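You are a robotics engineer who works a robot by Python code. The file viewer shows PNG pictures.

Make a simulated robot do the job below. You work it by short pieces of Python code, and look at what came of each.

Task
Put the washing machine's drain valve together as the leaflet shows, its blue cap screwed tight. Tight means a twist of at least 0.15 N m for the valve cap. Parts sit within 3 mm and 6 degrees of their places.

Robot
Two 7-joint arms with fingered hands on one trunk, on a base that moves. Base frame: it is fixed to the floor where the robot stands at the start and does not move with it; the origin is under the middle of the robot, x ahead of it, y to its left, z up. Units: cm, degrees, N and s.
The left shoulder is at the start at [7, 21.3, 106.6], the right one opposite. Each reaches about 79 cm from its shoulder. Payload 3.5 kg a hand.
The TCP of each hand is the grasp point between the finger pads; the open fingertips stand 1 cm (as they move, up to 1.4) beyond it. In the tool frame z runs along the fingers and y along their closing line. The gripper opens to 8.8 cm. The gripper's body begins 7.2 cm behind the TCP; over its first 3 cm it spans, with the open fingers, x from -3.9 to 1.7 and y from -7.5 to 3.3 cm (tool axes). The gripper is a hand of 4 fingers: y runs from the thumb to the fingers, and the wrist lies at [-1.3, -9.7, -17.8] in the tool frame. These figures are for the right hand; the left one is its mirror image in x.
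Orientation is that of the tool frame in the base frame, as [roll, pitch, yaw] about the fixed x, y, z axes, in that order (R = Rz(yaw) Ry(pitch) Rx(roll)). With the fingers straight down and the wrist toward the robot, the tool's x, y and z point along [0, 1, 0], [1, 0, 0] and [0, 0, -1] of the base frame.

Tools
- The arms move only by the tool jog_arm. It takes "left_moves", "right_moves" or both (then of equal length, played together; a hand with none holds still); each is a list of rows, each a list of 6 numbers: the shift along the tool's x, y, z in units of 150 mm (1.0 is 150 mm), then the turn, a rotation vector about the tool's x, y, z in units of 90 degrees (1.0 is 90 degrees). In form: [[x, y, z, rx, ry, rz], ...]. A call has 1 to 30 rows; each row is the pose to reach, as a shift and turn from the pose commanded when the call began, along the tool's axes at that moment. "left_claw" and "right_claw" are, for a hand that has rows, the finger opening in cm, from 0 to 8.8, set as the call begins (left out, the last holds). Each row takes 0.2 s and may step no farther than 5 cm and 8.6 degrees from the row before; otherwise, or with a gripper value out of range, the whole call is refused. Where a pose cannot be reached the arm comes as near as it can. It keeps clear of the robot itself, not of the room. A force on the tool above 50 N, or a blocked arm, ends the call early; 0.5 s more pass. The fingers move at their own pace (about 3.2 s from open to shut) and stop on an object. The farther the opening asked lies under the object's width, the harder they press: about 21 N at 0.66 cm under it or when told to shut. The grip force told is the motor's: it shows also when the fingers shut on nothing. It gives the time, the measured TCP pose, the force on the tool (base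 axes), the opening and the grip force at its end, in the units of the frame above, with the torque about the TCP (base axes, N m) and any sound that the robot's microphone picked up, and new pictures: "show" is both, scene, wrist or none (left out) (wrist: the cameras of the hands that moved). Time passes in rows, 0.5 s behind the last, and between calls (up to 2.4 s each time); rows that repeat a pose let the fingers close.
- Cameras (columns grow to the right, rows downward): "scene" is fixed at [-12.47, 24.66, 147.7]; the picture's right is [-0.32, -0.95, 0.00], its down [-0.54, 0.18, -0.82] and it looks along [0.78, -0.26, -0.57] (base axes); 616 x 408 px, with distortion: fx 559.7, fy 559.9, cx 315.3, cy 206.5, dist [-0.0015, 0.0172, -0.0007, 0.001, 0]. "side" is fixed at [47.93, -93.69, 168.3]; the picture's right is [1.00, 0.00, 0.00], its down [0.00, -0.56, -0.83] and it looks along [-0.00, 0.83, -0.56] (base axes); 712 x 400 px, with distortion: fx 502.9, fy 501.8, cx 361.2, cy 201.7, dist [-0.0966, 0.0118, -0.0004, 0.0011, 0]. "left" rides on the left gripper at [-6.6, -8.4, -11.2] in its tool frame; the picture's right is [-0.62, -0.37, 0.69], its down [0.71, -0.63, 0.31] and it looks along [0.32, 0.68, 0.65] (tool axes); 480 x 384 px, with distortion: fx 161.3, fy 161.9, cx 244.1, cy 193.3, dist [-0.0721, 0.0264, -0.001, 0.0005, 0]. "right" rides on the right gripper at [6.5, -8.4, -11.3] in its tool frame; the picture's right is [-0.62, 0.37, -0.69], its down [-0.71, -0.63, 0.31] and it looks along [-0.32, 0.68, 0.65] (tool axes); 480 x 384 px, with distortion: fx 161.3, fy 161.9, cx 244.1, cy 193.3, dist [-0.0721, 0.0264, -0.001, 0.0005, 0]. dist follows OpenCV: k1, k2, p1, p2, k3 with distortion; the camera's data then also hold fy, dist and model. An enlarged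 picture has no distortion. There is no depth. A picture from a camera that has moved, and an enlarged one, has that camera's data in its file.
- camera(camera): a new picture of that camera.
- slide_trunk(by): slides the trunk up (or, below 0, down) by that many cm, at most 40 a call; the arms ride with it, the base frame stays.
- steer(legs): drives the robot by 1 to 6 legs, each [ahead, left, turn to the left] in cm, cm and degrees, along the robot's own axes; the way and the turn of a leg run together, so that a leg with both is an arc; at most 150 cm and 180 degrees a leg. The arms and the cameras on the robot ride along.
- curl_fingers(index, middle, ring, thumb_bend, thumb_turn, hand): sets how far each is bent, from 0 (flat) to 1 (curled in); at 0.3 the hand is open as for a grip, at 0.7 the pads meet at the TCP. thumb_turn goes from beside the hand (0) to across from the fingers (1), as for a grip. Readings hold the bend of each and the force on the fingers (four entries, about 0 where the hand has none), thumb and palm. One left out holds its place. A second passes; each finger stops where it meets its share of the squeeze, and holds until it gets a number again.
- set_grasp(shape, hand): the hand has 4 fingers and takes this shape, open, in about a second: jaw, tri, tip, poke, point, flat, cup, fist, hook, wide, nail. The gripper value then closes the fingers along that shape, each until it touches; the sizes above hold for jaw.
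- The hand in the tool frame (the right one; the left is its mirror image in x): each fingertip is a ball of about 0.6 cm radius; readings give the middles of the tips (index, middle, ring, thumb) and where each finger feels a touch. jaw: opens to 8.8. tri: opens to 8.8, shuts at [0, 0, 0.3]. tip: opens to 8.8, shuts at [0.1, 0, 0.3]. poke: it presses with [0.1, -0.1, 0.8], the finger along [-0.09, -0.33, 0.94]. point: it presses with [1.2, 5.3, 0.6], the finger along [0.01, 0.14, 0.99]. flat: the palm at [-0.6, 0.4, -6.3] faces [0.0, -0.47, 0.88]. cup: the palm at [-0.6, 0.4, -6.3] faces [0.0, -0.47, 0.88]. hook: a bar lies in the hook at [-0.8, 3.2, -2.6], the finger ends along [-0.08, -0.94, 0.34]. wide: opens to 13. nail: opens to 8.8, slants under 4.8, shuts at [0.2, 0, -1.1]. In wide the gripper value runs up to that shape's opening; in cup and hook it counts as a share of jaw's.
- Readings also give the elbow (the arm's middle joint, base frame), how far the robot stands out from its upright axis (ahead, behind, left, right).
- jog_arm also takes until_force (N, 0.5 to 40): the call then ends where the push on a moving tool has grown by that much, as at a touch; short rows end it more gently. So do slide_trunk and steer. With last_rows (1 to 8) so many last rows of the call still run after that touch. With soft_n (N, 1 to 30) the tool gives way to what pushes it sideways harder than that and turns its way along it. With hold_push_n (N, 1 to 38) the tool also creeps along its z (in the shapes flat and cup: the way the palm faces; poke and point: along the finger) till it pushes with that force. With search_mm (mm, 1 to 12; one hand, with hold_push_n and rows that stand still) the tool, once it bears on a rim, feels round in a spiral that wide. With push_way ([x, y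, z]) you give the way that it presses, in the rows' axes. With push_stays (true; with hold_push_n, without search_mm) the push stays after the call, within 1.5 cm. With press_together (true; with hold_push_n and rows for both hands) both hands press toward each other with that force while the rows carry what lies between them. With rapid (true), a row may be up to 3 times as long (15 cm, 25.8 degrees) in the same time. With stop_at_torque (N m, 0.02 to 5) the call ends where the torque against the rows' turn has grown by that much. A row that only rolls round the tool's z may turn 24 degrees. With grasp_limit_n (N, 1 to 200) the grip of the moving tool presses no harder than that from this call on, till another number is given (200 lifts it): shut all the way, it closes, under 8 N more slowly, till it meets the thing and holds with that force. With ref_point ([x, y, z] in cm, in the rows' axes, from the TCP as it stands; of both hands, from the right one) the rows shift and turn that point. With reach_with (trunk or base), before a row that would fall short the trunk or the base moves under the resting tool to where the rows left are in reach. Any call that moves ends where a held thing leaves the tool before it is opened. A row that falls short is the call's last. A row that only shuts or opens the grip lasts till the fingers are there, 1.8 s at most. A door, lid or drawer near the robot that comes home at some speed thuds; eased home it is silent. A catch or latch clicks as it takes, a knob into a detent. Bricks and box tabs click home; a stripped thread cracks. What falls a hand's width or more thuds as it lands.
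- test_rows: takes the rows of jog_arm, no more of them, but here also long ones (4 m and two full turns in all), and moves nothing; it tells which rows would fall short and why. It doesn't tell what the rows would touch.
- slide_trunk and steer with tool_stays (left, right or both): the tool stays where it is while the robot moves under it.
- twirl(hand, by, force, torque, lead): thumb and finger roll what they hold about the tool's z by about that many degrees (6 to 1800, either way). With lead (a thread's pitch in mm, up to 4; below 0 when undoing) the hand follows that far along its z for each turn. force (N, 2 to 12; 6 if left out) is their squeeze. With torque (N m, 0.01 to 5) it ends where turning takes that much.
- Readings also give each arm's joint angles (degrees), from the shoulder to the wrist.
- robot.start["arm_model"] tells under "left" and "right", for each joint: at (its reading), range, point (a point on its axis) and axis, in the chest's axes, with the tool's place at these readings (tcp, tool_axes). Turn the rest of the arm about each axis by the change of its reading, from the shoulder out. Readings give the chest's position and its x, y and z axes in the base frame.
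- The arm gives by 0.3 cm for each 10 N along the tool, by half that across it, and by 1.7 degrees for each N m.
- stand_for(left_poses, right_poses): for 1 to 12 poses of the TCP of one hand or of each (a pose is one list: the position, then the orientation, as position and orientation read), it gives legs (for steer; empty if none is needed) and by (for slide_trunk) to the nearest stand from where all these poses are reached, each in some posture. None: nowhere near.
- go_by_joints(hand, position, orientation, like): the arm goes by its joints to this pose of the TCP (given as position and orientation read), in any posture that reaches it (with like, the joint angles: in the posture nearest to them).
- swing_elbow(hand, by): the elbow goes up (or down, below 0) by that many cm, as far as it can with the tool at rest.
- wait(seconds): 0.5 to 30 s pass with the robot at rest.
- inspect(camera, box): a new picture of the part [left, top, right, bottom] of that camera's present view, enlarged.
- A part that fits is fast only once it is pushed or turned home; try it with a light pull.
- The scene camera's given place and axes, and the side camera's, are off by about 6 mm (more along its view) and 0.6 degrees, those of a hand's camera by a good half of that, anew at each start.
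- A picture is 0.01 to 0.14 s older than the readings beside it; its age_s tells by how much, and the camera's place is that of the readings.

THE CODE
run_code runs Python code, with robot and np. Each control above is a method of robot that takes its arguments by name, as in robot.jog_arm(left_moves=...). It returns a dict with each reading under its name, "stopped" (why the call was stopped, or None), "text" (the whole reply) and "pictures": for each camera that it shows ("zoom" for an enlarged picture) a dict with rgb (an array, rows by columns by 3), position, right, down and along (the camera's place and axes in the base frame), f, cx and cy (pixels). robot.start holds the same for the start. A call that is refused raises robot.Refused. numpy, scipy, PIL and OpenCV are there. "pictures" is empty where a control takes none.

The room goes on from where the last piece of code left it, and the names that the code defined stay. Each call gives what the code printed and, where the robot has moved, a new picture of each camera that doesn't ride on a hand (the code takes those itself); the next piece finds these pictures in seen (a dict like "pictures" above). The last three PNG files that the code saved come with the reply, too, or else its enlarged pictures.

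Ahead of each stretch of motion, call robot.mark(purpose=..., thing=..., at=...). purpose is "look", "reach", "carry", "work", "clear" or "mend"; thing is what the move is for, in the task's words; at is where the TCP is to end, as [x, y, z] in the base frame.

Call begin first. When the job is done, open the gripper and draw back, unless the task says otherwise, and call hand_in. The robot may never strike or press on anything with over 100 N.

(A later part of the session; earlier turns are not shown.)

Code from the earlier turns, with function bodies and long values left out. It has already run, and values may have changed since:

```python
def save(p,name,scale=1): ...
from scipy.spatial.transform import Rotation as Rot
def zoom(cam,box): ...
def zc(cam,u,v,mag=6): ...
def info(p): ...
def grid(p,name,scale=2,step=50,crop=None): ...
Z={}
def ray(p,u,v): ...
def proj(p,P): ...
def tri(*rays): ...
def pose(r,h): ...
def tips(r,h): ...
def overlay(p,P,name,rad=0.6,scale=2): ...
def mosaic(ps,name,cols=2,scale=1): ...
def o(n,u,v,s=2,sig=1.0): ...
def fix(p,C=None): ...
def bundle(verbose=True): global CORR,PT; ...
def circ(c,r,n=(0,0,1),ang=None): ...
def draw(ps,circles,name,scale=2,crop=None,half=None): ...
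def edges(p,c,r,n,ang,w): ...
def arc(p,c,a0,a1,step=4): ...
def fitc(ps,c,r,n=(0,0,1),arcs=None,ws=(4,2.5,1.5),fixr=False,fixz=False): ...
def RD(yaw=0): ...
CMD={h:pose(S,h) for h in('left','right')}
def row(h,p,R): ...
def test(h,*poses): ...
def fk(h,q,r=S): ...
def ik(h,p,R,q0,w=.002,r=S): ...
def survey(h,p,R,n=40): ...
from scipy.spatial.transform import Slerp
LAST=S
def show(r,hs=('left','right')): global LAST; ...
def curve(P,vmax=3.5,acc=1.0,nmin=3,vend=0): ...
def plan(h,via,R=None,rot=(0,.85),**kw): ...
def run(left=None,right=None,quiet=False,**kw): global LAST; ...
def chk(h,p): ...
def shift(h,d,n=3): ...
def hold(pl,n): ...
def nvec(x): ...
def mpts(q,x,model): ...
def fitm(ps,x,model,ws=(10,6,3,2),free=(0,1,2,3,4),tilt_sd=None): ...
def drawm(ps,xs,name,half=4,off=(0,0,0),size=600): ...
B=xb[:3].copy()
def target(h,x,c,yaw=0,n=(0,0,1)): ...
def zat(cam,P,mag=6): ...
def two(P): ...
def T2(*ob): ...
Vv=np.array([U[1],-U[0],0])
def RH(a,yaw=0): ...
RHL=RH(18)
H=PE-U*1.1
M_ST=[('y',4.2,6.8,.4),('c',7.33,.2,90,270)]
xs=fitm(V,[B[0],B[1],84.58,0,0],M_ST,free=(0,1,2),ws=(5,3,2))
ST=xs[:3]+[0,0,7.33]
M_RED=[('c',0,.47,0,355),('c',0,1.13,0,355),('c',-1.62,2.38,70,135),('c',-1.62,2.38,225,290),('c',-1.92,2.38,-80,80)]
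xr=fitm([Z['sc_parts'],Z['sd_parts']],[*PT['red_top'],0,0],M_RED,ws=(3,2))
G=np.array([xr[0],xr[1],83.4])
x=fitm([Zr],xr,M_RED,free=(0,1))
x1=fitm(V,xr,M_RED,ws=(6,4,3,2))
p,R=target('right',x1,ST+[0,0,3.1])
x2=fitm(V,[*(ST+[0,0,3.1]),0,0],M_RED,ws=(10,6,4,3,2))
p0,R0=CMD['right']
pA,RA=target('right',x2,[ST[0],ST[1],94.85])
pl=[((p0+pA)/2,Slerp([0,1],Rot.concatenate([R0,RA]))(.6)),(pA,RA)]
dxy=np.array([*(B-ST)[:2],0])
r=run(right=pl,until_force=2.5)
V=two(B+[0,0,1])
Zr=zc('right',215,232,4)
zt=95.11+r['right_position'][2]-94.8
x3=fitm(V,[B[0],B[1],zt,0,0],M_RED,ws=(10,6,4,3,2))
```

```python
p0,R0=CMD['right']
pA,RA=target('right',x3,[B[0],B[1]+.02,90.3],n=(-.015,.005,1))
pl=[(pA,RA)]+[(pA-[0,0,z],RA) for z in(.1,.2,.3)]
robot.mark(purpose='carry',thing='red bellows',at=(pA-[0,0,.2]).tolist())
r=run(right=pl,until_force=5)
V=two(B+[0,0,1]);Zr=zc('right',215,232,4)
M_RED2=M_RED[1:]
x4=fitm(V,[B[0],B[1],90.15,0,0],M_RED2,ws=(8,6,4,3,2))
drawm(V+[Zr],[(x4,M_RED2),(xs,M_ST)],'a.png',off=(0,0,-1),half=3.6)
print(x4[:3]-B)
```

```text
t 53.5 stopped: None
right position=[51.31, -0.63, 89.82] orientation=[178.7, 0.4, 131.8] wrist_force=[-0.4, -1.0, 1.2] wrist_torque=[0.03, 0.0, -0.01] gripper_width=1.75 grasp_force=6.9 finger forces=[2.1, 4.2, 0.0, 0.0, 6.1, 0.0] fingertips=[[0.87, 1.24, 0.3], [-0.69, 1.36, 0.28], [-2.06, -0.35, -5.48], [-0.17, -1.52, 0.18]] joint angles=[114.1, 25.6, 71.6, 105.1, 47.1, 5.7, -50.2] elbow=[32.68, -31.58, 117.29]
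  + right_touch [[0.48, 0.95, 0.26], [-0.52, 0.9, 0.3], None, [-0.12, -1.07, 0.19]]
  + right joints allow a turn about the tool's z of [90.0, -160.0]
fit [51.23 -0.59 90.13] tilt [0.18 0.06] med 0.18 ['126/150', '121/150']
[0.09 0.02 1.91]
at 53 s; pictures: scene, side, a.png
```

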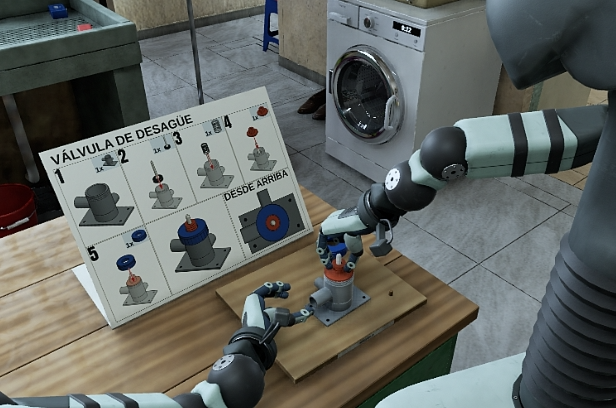

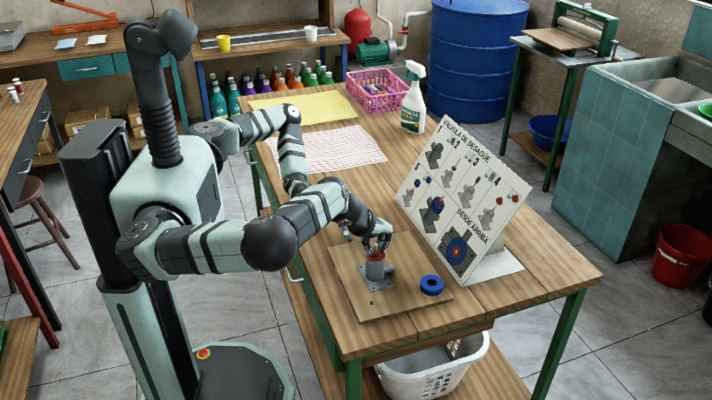

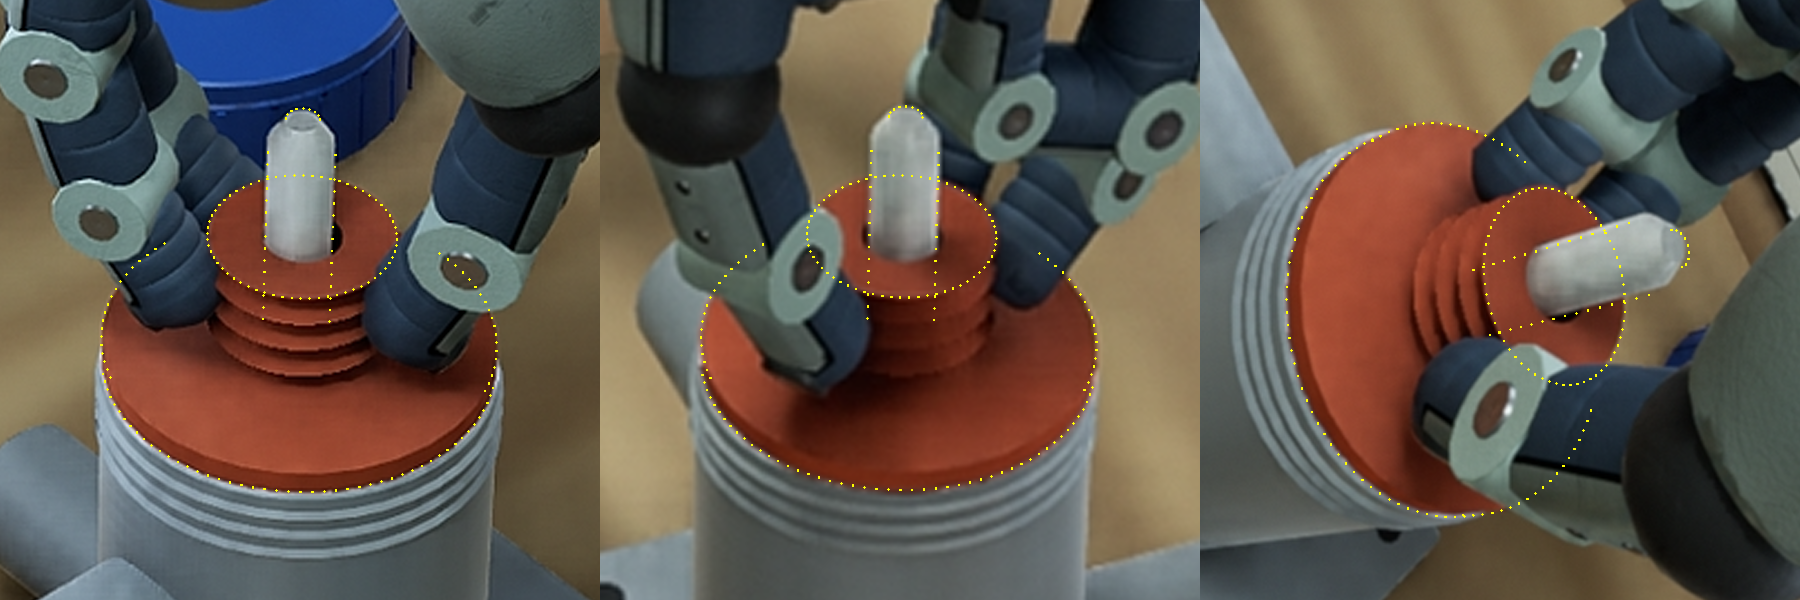

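```python
M_CAP=[('c',0,1.235,0,355),('c',-.04,2.84,95,265),('c',-1.95,2.85,-80,80)]
xc=fitm([Z['sc_parts'],Z['sd_parts']],[*PT['cap_top'],0,0],M_CAP,ws=(3,2))
p0,R0=CMD['right'];RC=RD(65);G=np.array([xc[0],xc[1],82.55])+RC.apply([0,.05,0])
pl=[(p0+[0,0,z],R0) for z in(0,.05,.15)]
CMD['right']=pl[-1];pl+=plan('right',[p0+[0,0,7],G+[0,0,12],G],RC,rot=(.15,.8),vmax=2.8,acc=.8);CMD['right']=(p0,R0)
t=chk('right',pl+[(G+[0,0,12],RC),(B+[0,0,7],RD(100)),(B+[0,0,.3],RD(100)),(B+[0,0,.3],RD(40)),(B+[0,0,.3],RD(-20))]);print(np.array([p for p,_ in pl]),t)
if t.startswith('every'):
    robot.mark(purpose='reach',thing='blue cap',at=G.tolist())
    r=run(right=pl,right_claw=7.3)
    V=two(xc[:3]);Zr=zc('right',225,232,3)
    overlay(fix(V[0]),tips(r,'right'),'a.png');overlay(fix(Zr),tips(r,'right'),'b.png')
    p,R=pose(r,'right');print(R.inv().apply(xc[:3]-p))
    x=fitm([Zr],xc,M_CAP,free=(0,1));print(R.inv().apply(x[:3]-p))
    V=two(B+[0,0,1]);Zl=zat('left',B,4);drawm(V+[Zl],[(x4,M_RED2),(xs,M_ST)],'c.png',off=(0,0,-2),half=5)
```

```text
fit [64.98 -4.56 83.07] tilt [0.   0.29] med 0.32 ['160/181', '179/181']
[[51.22 -0.62 89.72]
 [51.22 -0.62 89.77]
 [51.22 -0.62 89.87]
 [51.23 -0.62 90.22]
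 [51.3  -0.64 91.2 ]
 [51.61 -0.73 92.67]
 [52.55 -0.99 94.35]
 [54.41 -1.52 95.52]
 [56.83 -2.2  95.77]
 [59.37 -2.92 95.33]
 [61.64 -3.56 93.99]
 [63.23 -4.01 91.9 ]
 [64.17 -4.28 89.56]
 [64.66 -4.42 87.33]
 [64.89 -4.48 85.39]
 [64.98 -4.51 83.88]
 [65.   -4.51 82.9 ]
 [65.   -4.51 82.55]] every row is in reach
right fingertips at the last pose, as now bent (base frame): [[52.6, -0.2, 88.2], [52.2, -1.6, 88.2], [50.2, -2.4, 94.0], [49.8, -0.1, 88.3]]
t 58.8 stopped: None
right position=[65.09, -4.45, 82.57] orientation=[-179.9, -0.1, 155.1] wrist_force=[0.0, 0.3, 0.2] wrist_torque=[-0.03, 0.01, -0.02] gripper_width=7.16 grasp_force=0.1 finger forces=[0.0, 0.0, 0.0, 0.0, 0.1, 0.0] fingertips=[[0.83, 4.21, 0.26], [-0.63, 4.23, 0.31], [-2.1, -0.64, -4.67], [0.02, -4.31, 0.18]] joint angles=[99.6, 9.4, 55.5, 47.1, 27.8, -37.8, -90.7] elbow=[36.35, -23.72, 110.1]
  + right joints allow a turn about the tool's z of [100.0, -20.0]
[ 0.06 -0.15 -0.5 ]
fit [65.16 -4.51 83.07] tilt [0.   0.29] med 0.36 ['152/181']
[-0.08 -0.02 -0.5 ]
at 59 s; pictures: scene, side, a.png, b.png, c.png
```

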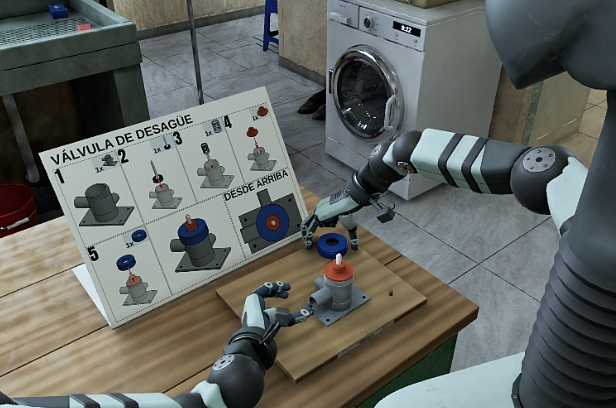

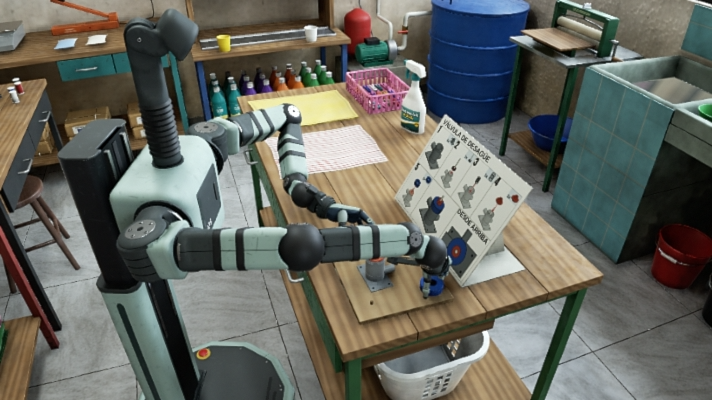

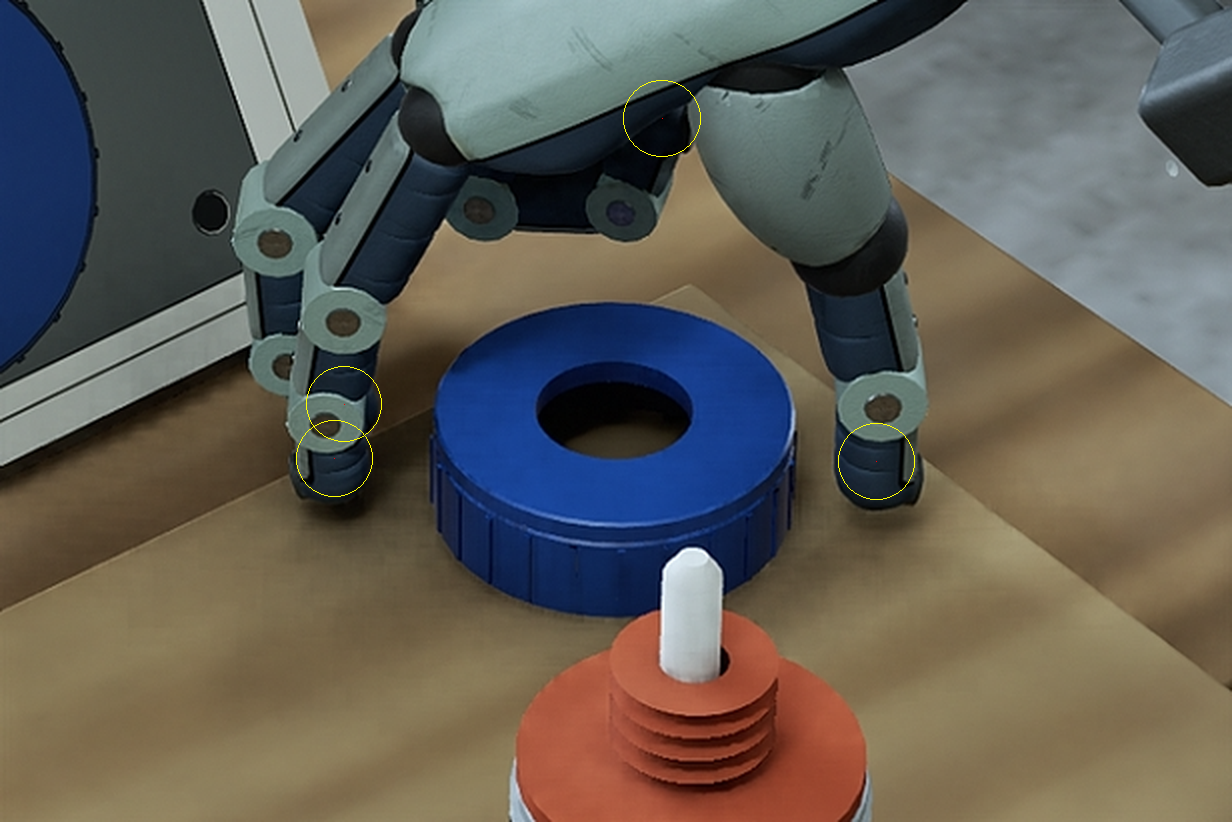

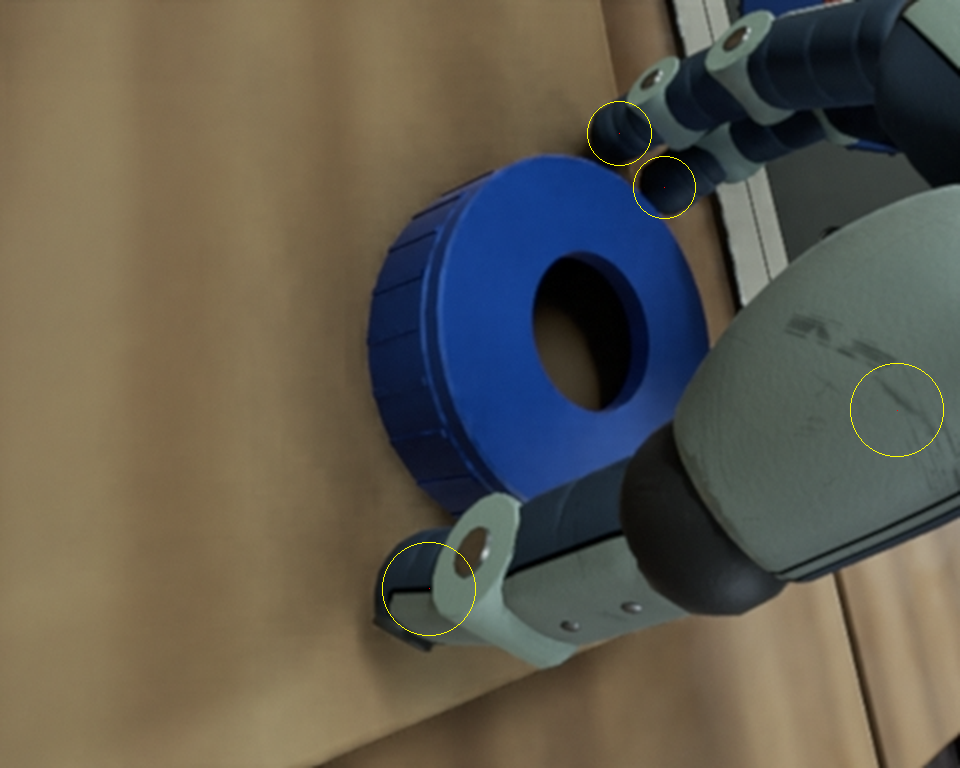

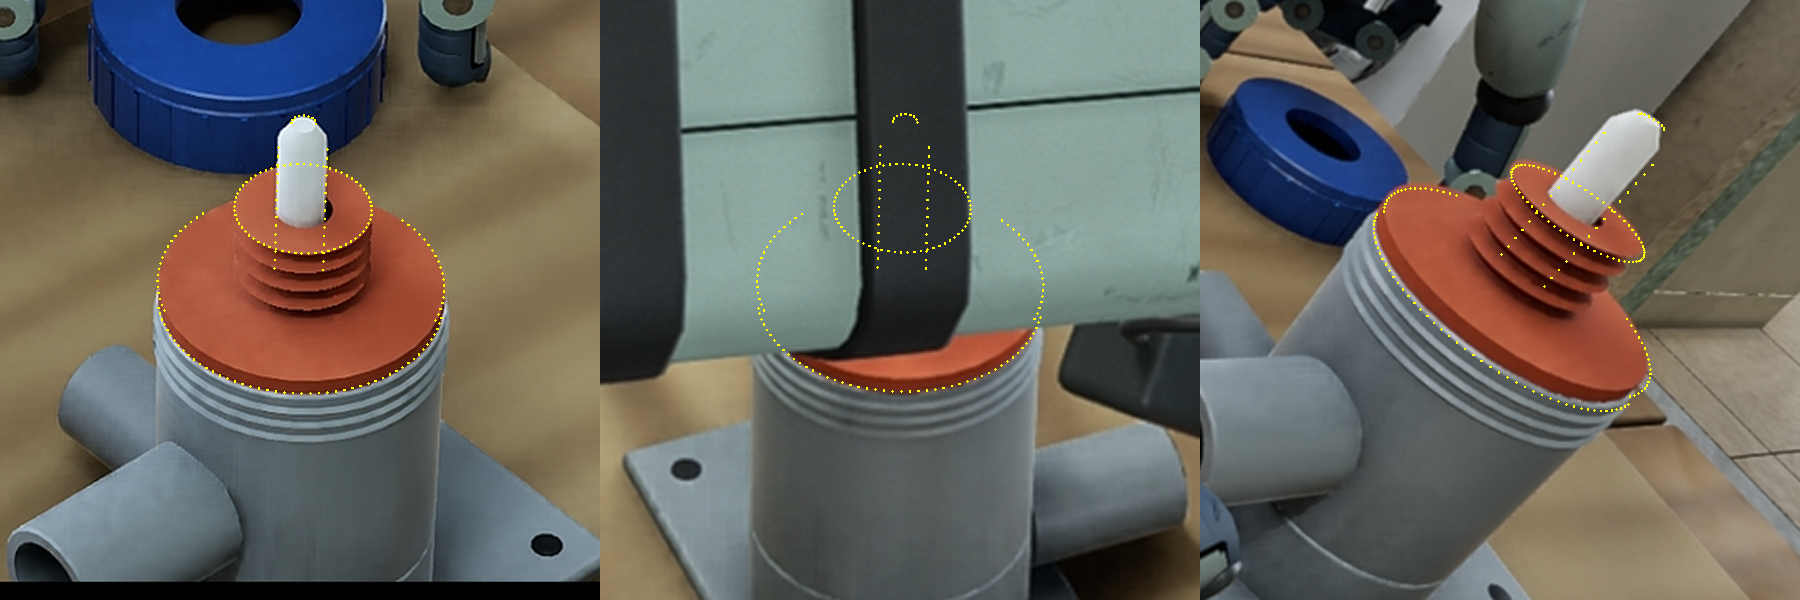

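```python
print(CMD['left'][0],LAST['left_position'],H)
robot.mark(purpose='reach',thing='blue cap and valve body',at=G.tolist())
pll=plan('left',[H+RHL.apply([0,0,-2]),H],RHL,nmin=7)
r=run(left=pll,right=[CMD['right']],right_claw=0,grasp_limit_n=10)
V=two(xc[:3]);Zr=zc('right',225,232,3)
x1=fitm(V,xc,M_CAP,ws=(6,4,3,2))
drawm(V+[Zr],[(x1,M_CAP)],'a.png',off=(0,0,-1),half=4.2)
Zs=zat('scene',H);overlay(fix(Zs),tips(r,'left'),'b.png')
Zl=zc('left',262,232,3);overlay(fix(Zl),tips(r,'left'),'c.png')
p,R=pose(r,'left');print(R.inv().apply(H-p))
```

```text
[47.61  7.91 87.59] [47.61, 7.9, 87.55] [49.43  3.52 85.05]
t 60.7 stopped: None
left position=[49.46, 3.5, 85.04] orientation=[179.9, 72.1, 112.5] wrist_force=[0.3, -0.6, 0.0] wrist_torque=[0.0, -0.01, -0.02] gripper_width=4.42 grasp_force=0.0 finger forces=[0.0, 0.0, 0.0, 0.0, 0.1, 0.1] fingertips=[[-0.69, 2.95, 0.39], [0.84, 2.88, 0.21], [2.07, -0.65, -4.66], [0.01, -2.84, 0.33]] joint angles=[79.5, 45.4, 53.6, 124.1, -43.8, 43.8, -38.7] elbow=[28.62, 40.74, 101.19]
right position=[65.09, -4.45, 82.6] orientation=[-179.9, -0.1, 155.1] wrist_force=[0.0, 0.2, 0.1] wrist_torque=[0.03, 0.0, 0.03] gripper_width=5.11 grasp_force=9.9 finger forces=[4.6, 4.6, 0.0, 0.0, 9.0, 0.0] fingertips=[[0.68, 3.08, 0.48], [-0.71, 3.15, 0.34], [-2.08, -0.61, -5.09], [0.07, -3.22, 0.36]] joint angles=[99.7, 9.5, 55.6, 47.2, 27.8, -37.8, -90.6] elbow=[36.35, -23.72, 110.1]
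  + right_touch [[0.59, 2.76, 0.41], [-0.73, 2.83, 0.29], None, [0.02, -2.8, 0.34]]
  + left joints allow a turn about the tool's z of [210.0, -10.0]
  + right joints allow a turn about the tool's z of [100.0, -20.0]
fit [65.08 -4.39 83.08] tilt [0.11 0.24] med 0.38 ['162/181', '132/181']
[-0.   -0.02 -0.03]
at 61 s; pictures: scene, side, a.png, b.png, c.png
```

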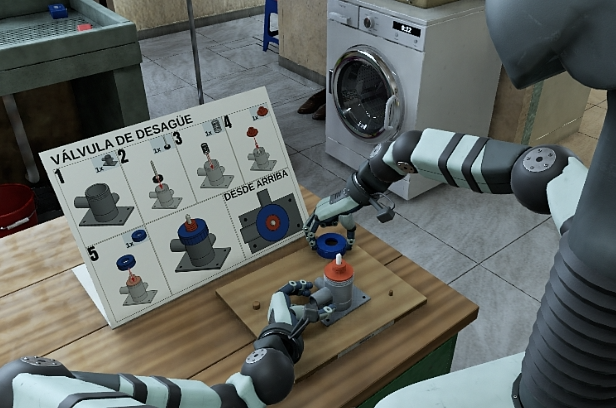

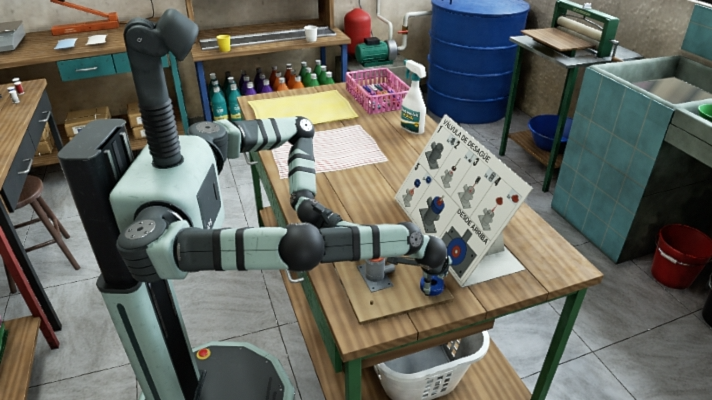

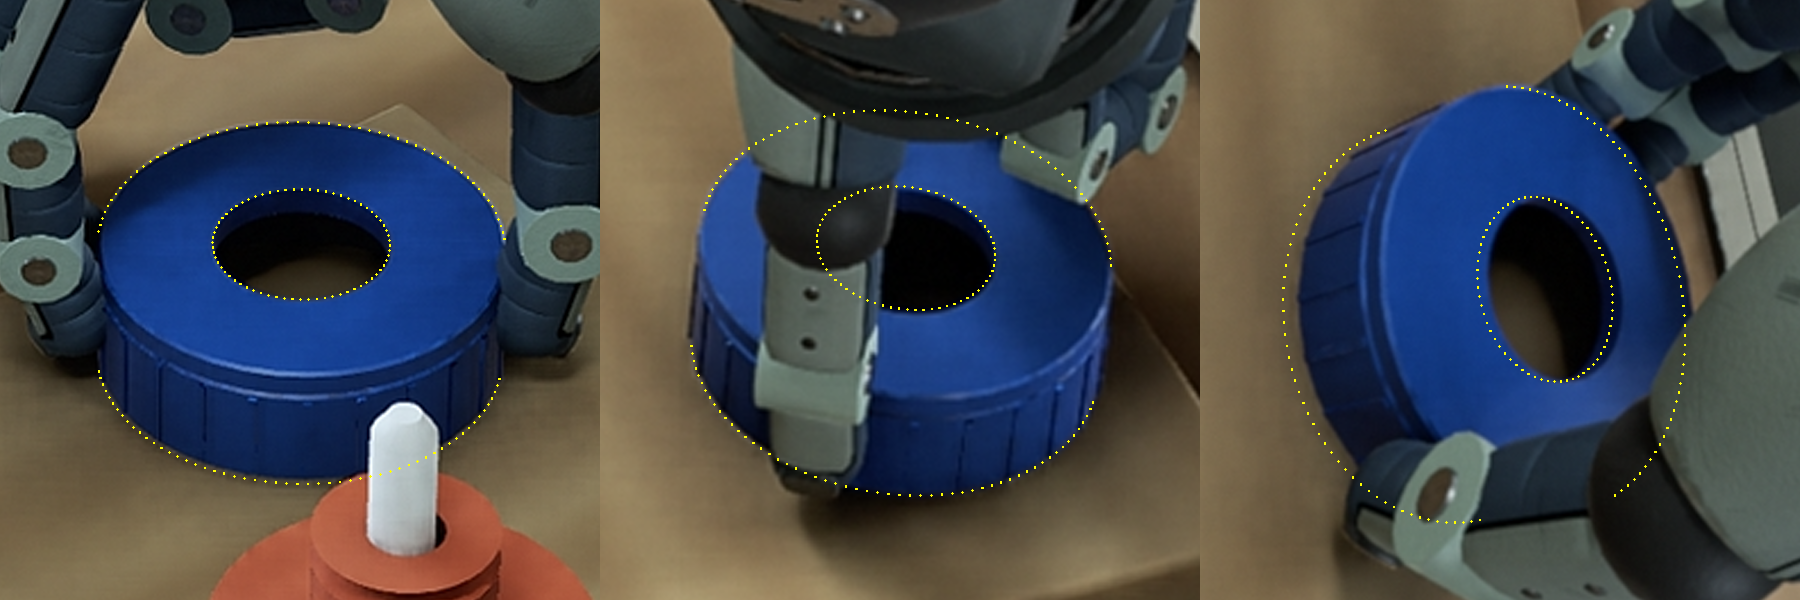

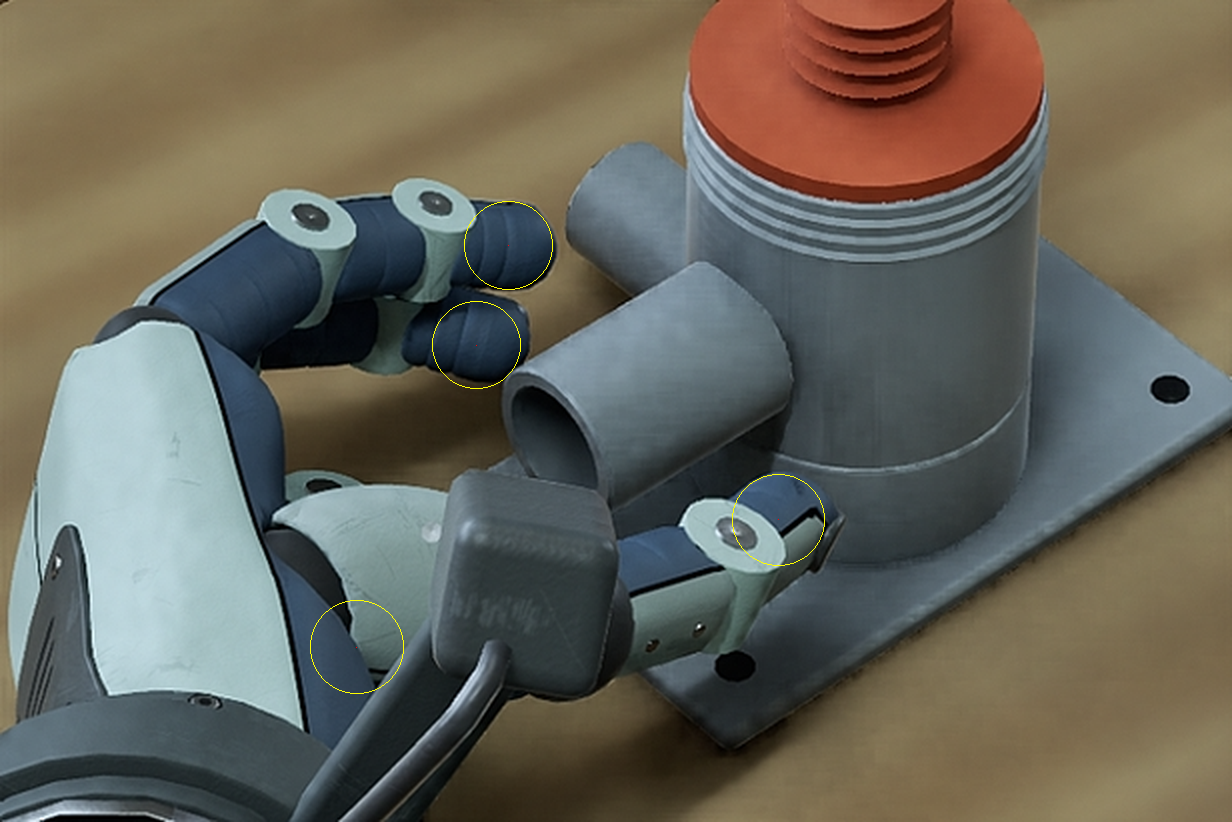

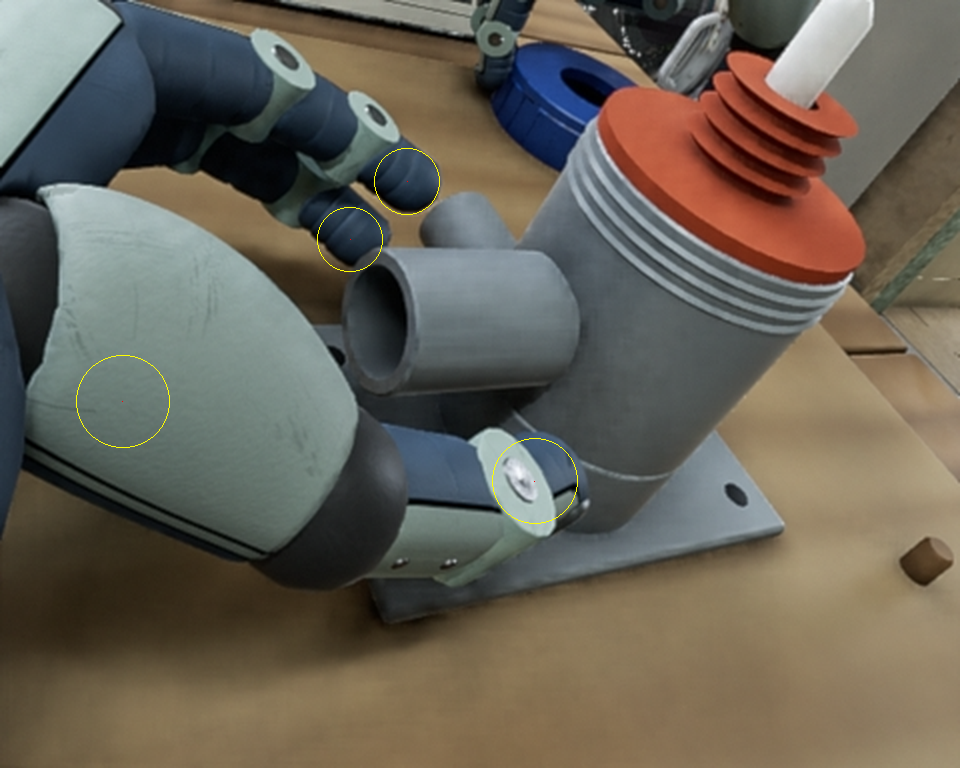

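```python
x1c=x1.copy();x1c[3:]=0
p,R=target('right',x1c,[B[0]+.04,B[1],91.3],yaw=35);p0=CMD['right'][0]
pl=plan('right',[p0+[0,0,13],p+[0,0,6.5],p+[0,0,3],p],R,rot=(.25,.8),vmax=2.4,acc=.6);print(np.array([q for q,_ in pl]));t=chk('right',pl);print(t)
if t.startswith('every'):
    robot.mark(purpose='carry',thing='blue cap',at=p.tolist())
    r=run(right=pl,left=shift('left',np.array([0,0,.1])-.06*Vv,2),left_claw=0)
    V=two(B+[0,0,0]);Zl=zat('left',B,3.5)
    x2=fitm(V,[B[0],B[1],91.3,0,0],M_CAP,ws=(10,6,4,3,2))
    M_BODY=[('y',-4.6,-1.3,2.39),('c',-4.93,2.39,-70,70)]
    xb0=fitm([Z['sc_body'],Z['sd_body']],[*B,0,0],M_BODY,free=(0,1,2),ws=(4,3,2))
    xb1=fitm(V,xb0,M_BODY,free=(0,1,2),ws=(8,4,3,2))
    drawm(V+[Zl],[(x2,M_CAP),(xb1,M_BODY),(xs,M_ST)],'a.png',off=(0,0,-4),half=5.5)
```

```text
[[65.   -4.51 82.79]
 [64.99 -4.51 83.46]
 [64.96 -4.5  84.53]
 [64.87 -4.48 85.93]
 [64.68 -4.43 87.6 ]
 [64.33 -4.33 89.48]
 [63.72 -4.17 91.48]
 [62.73 -3.9  93.46]
 [61.22 -3.49 95.14]
 [59.22 -2.94 96.17]
 [57.03 -2.34 96.53]
 [54.88 -1.76 96.68]
 [52.86 -1.21 96.61]
 [51.25 -0.77 95.83]
 [51.19 -0.75 94.15]
 [51.19 -0.75 92.75]
 [51.19 -0.75 91.68]
 [51.19 -0.75 91.01]
 [51.19 -0.75 90.77]]
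every row is in reach
right fingertips at the last pose, as now bent (base frame): [[50.0, 2.2, 90.4], [51.4, 2.6, 90.5], [53.4, -0.9, 95.9], [51.8, -3.8, 90.5]]
t 65.0 stopped: None
left position=[49.44, 3.42, 85.09] orientation=[179.9, 72.1, 112.5] wrist_force=[0.3, 0.0, 0.1] wrist_torque=[-0.01, -0.01, -0.02] gripper_width=1.56 grasp_force=7.5 finger forces=[4.2, 3.2, 0.0, 0.1, 6.8, 0.1] fingertips=[[-0.74, 1.32, 0.33], [0.76, 1.45, 0.27], [2.22, -0.44, -5.48], [0.0, -1.54, 0.31]] joint angles=[79.6, 45.4, 53.6, 124.4, -43.9, 44.1, -38.9] elbow=[28.62, 40.74, 101.19]
right position=[51.35, -0.76, 90.79] orientation=[-179.9, -0.3, -169.8] wrist_force=[-0.6, 0.3, -0.4] wrist_torque=[0.02, 0.02, -0.01] gripper_width=5.01 grasp_force=10.2 finger forces=[4.1, 4.6, 0.1, 0.1, 9.1, 0.1] fingertips=[[0.83, 3.08, 0.37], [-0.84, 3.14, 0.27], [-2.1, -0.32, -5.5], [0.07, -3.22, 0.36]] joint angles=[115.2, 18.4, 60.8, 79.4, 33.6, -46.1, -106.3] elbow=[33.69, -28.02, 117.81]
  + left_touch [[-0.53, 1.08, 0.42], [0.49, 1.02, 0.19], None, [0.1, -1.07, 0.3]]
  + right_touch [[0.64, 2.74, 0.42], [-0.69, 2.79, 0.35], None, [-0.01, -2.76, 0.22]]
  + left joints allow a turn about the tool's z of [210.0, -10.0]
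  + right joints allow a turn about the tool's z of [150.0, -100.0]
fit [51.28 -0.67 91.24] tilt [-0.23  0.06] med 0.32 ['134/181', '132/181']
fit [51.16 -0.63 88.34] tilt [0. 0.] med 0.35 ['61/80', '76/80']
fit [51.01 -0.63 88.39] tilt [0. 0.] med 0.38 ['66/80', '72/80']
at 65 s; pictures: scene, side, a.png
```

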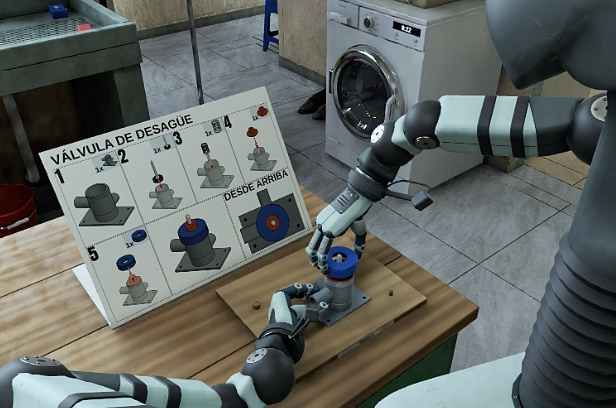

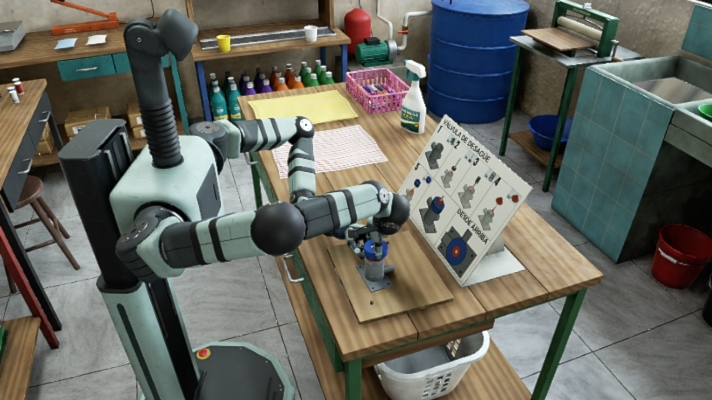

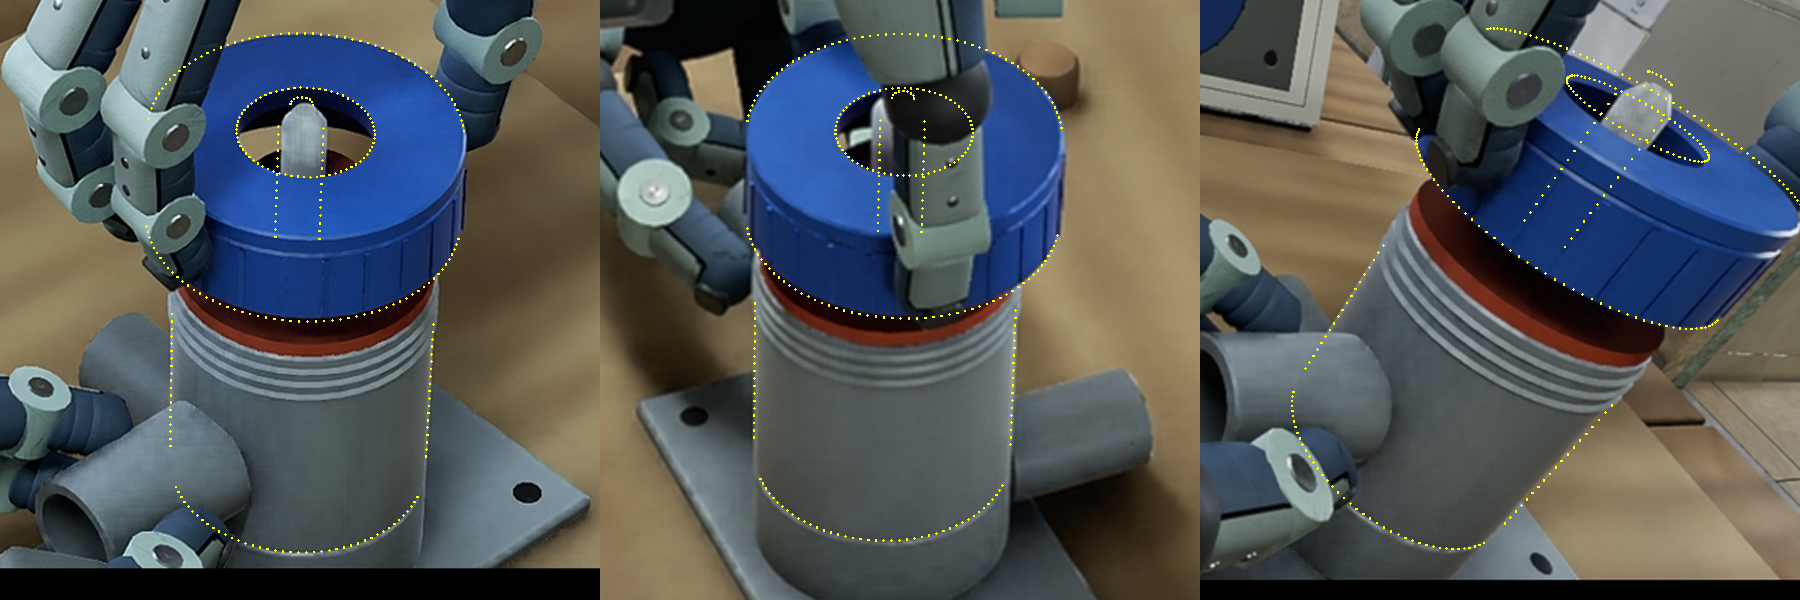

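```python
M_FL=[('c',-1.92,2.38,-60,60)]
xf=fitm(V,x4+[-.15,0,0,0,0],M_FL,free=(0,1,2),ws=(3,2))
B1=B+np.array([*(xb1-xb0)[:2],0]);print(B1)
AX=B1+[.035,.01,0]
x2c=x2.copy();x2c[3:]=0
p,R=target('right',x2c,[AX[0],AX[1],90.75])
robot.mark(purpose='carry',thing='blue cap',at=(p-[0,0,1.5]).tolist())
r=run(right=plan('right',[p],R,nmin=2))
V=two(B+[0,0,0]);Zl=zat('left',B,3.5)
x3=fitm(V,[AX[0],AX[1],90.75,0,0],M_CAP,ws=(8,6,4,3,2))
xb1=fitm(V,xb1,M_BODY,free=(0,1,2),ws=(4,3,2))
xf=fitm(V,xf,M_FL,free=(0,1,2),ws=(3,2))
drawm(V+[Zl],[(x3,M_CAP),(xb1,M_BODY),(xf,M_FL)],'a.png',off=(0,0,-3),half=5)
```

```text
fit [51.07 -0.64 90.13] tilt [0.18 0.06] med 0.2 ['36/36', '36/36']
[50.99 -0.6  88.22]
t 65.9 stopped: None
right position=[51.04, -0.62, 90.25] orientation=[179.9, 0.2, -169.8] wrist_force=[-0.3, -0.3, -0.5] wrist_torque=[0.03, -0.02, 0.0] gripper_width=4.93 grasp_force=10.4 finger forces=[4.1, 5.1, 0.0, 0.0, 9.4, 0.1] fingertips=[[0.75, 3.05, 0.32], [-0.84, 3.14, 0.27], [-2.1, -0.32, -5.5], [-0.11, -3.25, 0.27]] joint angles=[114.9, 19.0, 60.9, 80.8, 33.1, -44.5, -106.2] elbow=[33.66, -28.66, 117.62]
  + left_touch [[-0.51, 1.06, 0.45], [0.49, 1.1, 0.13], None, [-0.07, -1.04, 0.31]]
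  + right_touch [[0.61, 2.64, 0.33], [-0.62, 2.89, 0.29], None, [-0.09, -2.77, 0.2]]
  + right joints allow a turn about the tool's z of [150.0, -100.0]
fit [51.11 -0.56 90.8 ] tilt [-0.89  0.12] med 0.38 ['139/181', '139/181']
fit [51.01 -0.63 88.39] tilt [0. 0.] med 0.35 ['66/80', '72/80']
fit [51.07 -0.64 90.12] tilt [0.18 0.06] med 0.21 ['35/36', '35/36']
at 66 s; pictures: scene, side, a.png
```

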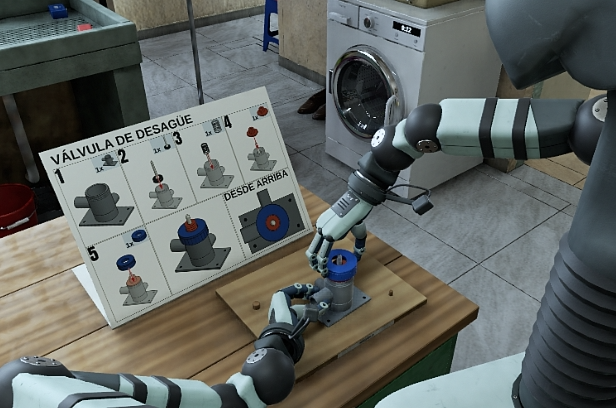

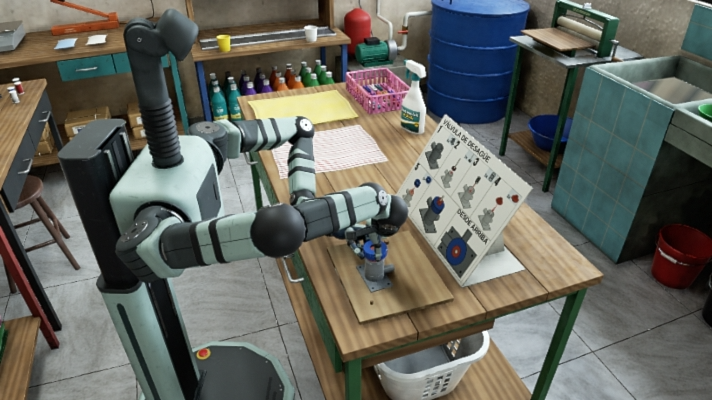

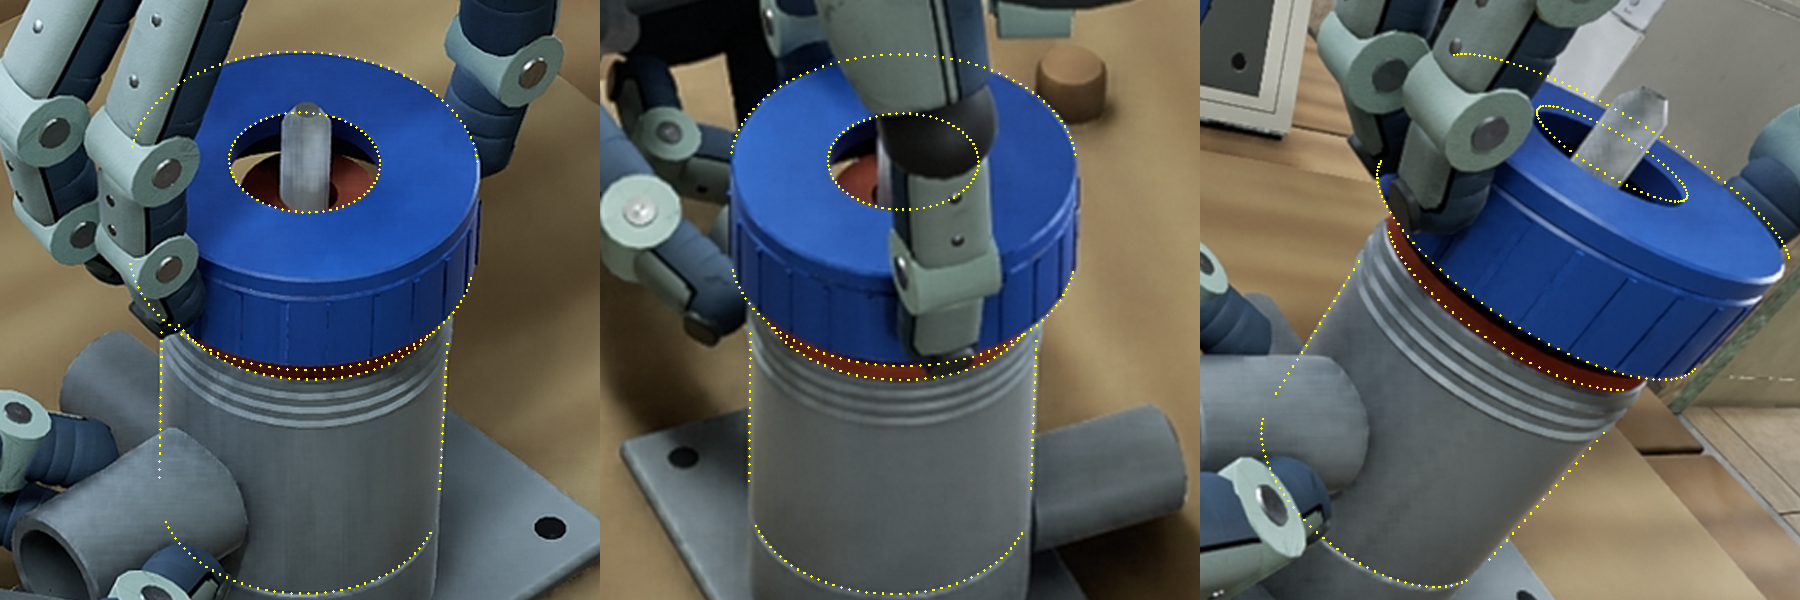

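```python
x3c=x3.copy();x3c[3:]=[np.radians(-.7),0]
p,R=target('right',x3c,[51.02,-.62,90.7])
pl=[(p-[0,0,z],R) for z in np.arange(0,2.05,.17)]
robot.mark(purpose='carry',thing='blue cap',at=(p-[0,0,1.4]).tolist())
r=run(right=pl,until_force=4)
V=two(B+[0,0,0]);Zl=zat('left',B,3.5)
M_CAP2=[('c',0,1.235,-110,110),('c',-.04,2.84,95,150),('c',-.04,2.84,210,265),('c',-1.9,2.85,-80,80)]
x4c=fitm(V,[AX[0],AX[1],r['right_position'][2]+.53,0,0],M_CAP2,ws=(8,6,4,3,2))
xb1=fitm(V,xb1,M_BODY,free=(0,1,2),ws=(4,3,2))
drawm(V+[Zl],[(x4c,M_CAP2),(xb1,M_BODY)],'a.png',off=(0,0,-2),half=5)
```

```text
t 68.3 stopped: stopped in row 10 (right hand): the force on the tool changed by as much as was asked; the commanded pose now lies on the row's line, as far along as the tool got
right position=[51.02, -0.69, 89.32] orientation=[180.0, -0.4, -170.0] wrist_force=[0.4, 0.7, 1.6] wrist_torque=[0.07, -0.04, 0.01] gripper_width=4.95 grasp_force=10.4 finger forces=[4.2, 5.0, 0.0, 0.0, 9.3, 0.1] fingertips=[[0.8, 3.15, 0.44], [-0.84, 3.14, 0.27], [-2.1, -0.32, -5.5], [0.01, -3.21, 0.23]] joint angles=[114.0, 18.7, 60.2, 80.6, 32.5, -44.4, -106.3] elbow=[34.02, -28.47, 116.99]
  + left_touch [[-0.57, 1.0, 0.47], [0.46, 1.12, 0.2], None, [-0.01, -1.08, 0.32]]
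  + right_touch [[0.59, 2.7, 0.4], [-0.75, 2.81, 0.23], None, [-0.01, -2.81, 0.16]]
  + right joints allow a turn about the tool's z of [150.0, -110.0]
  + stopped in row 10 (right hand) the force on the tool changed by as much as was asked; the commanded pose now lies on the row's line, as far along as the tool got
fit [50.98 -0.65 89.83] tilt [0.11 0.08] med 0.38 ['115/135', '117/135']
fit [50.98 -0.68 88.38] tilt [0. 0.] med 0.36 ['64/80', '73/80']
at 68 s; pictures: scene, side, a.png
```

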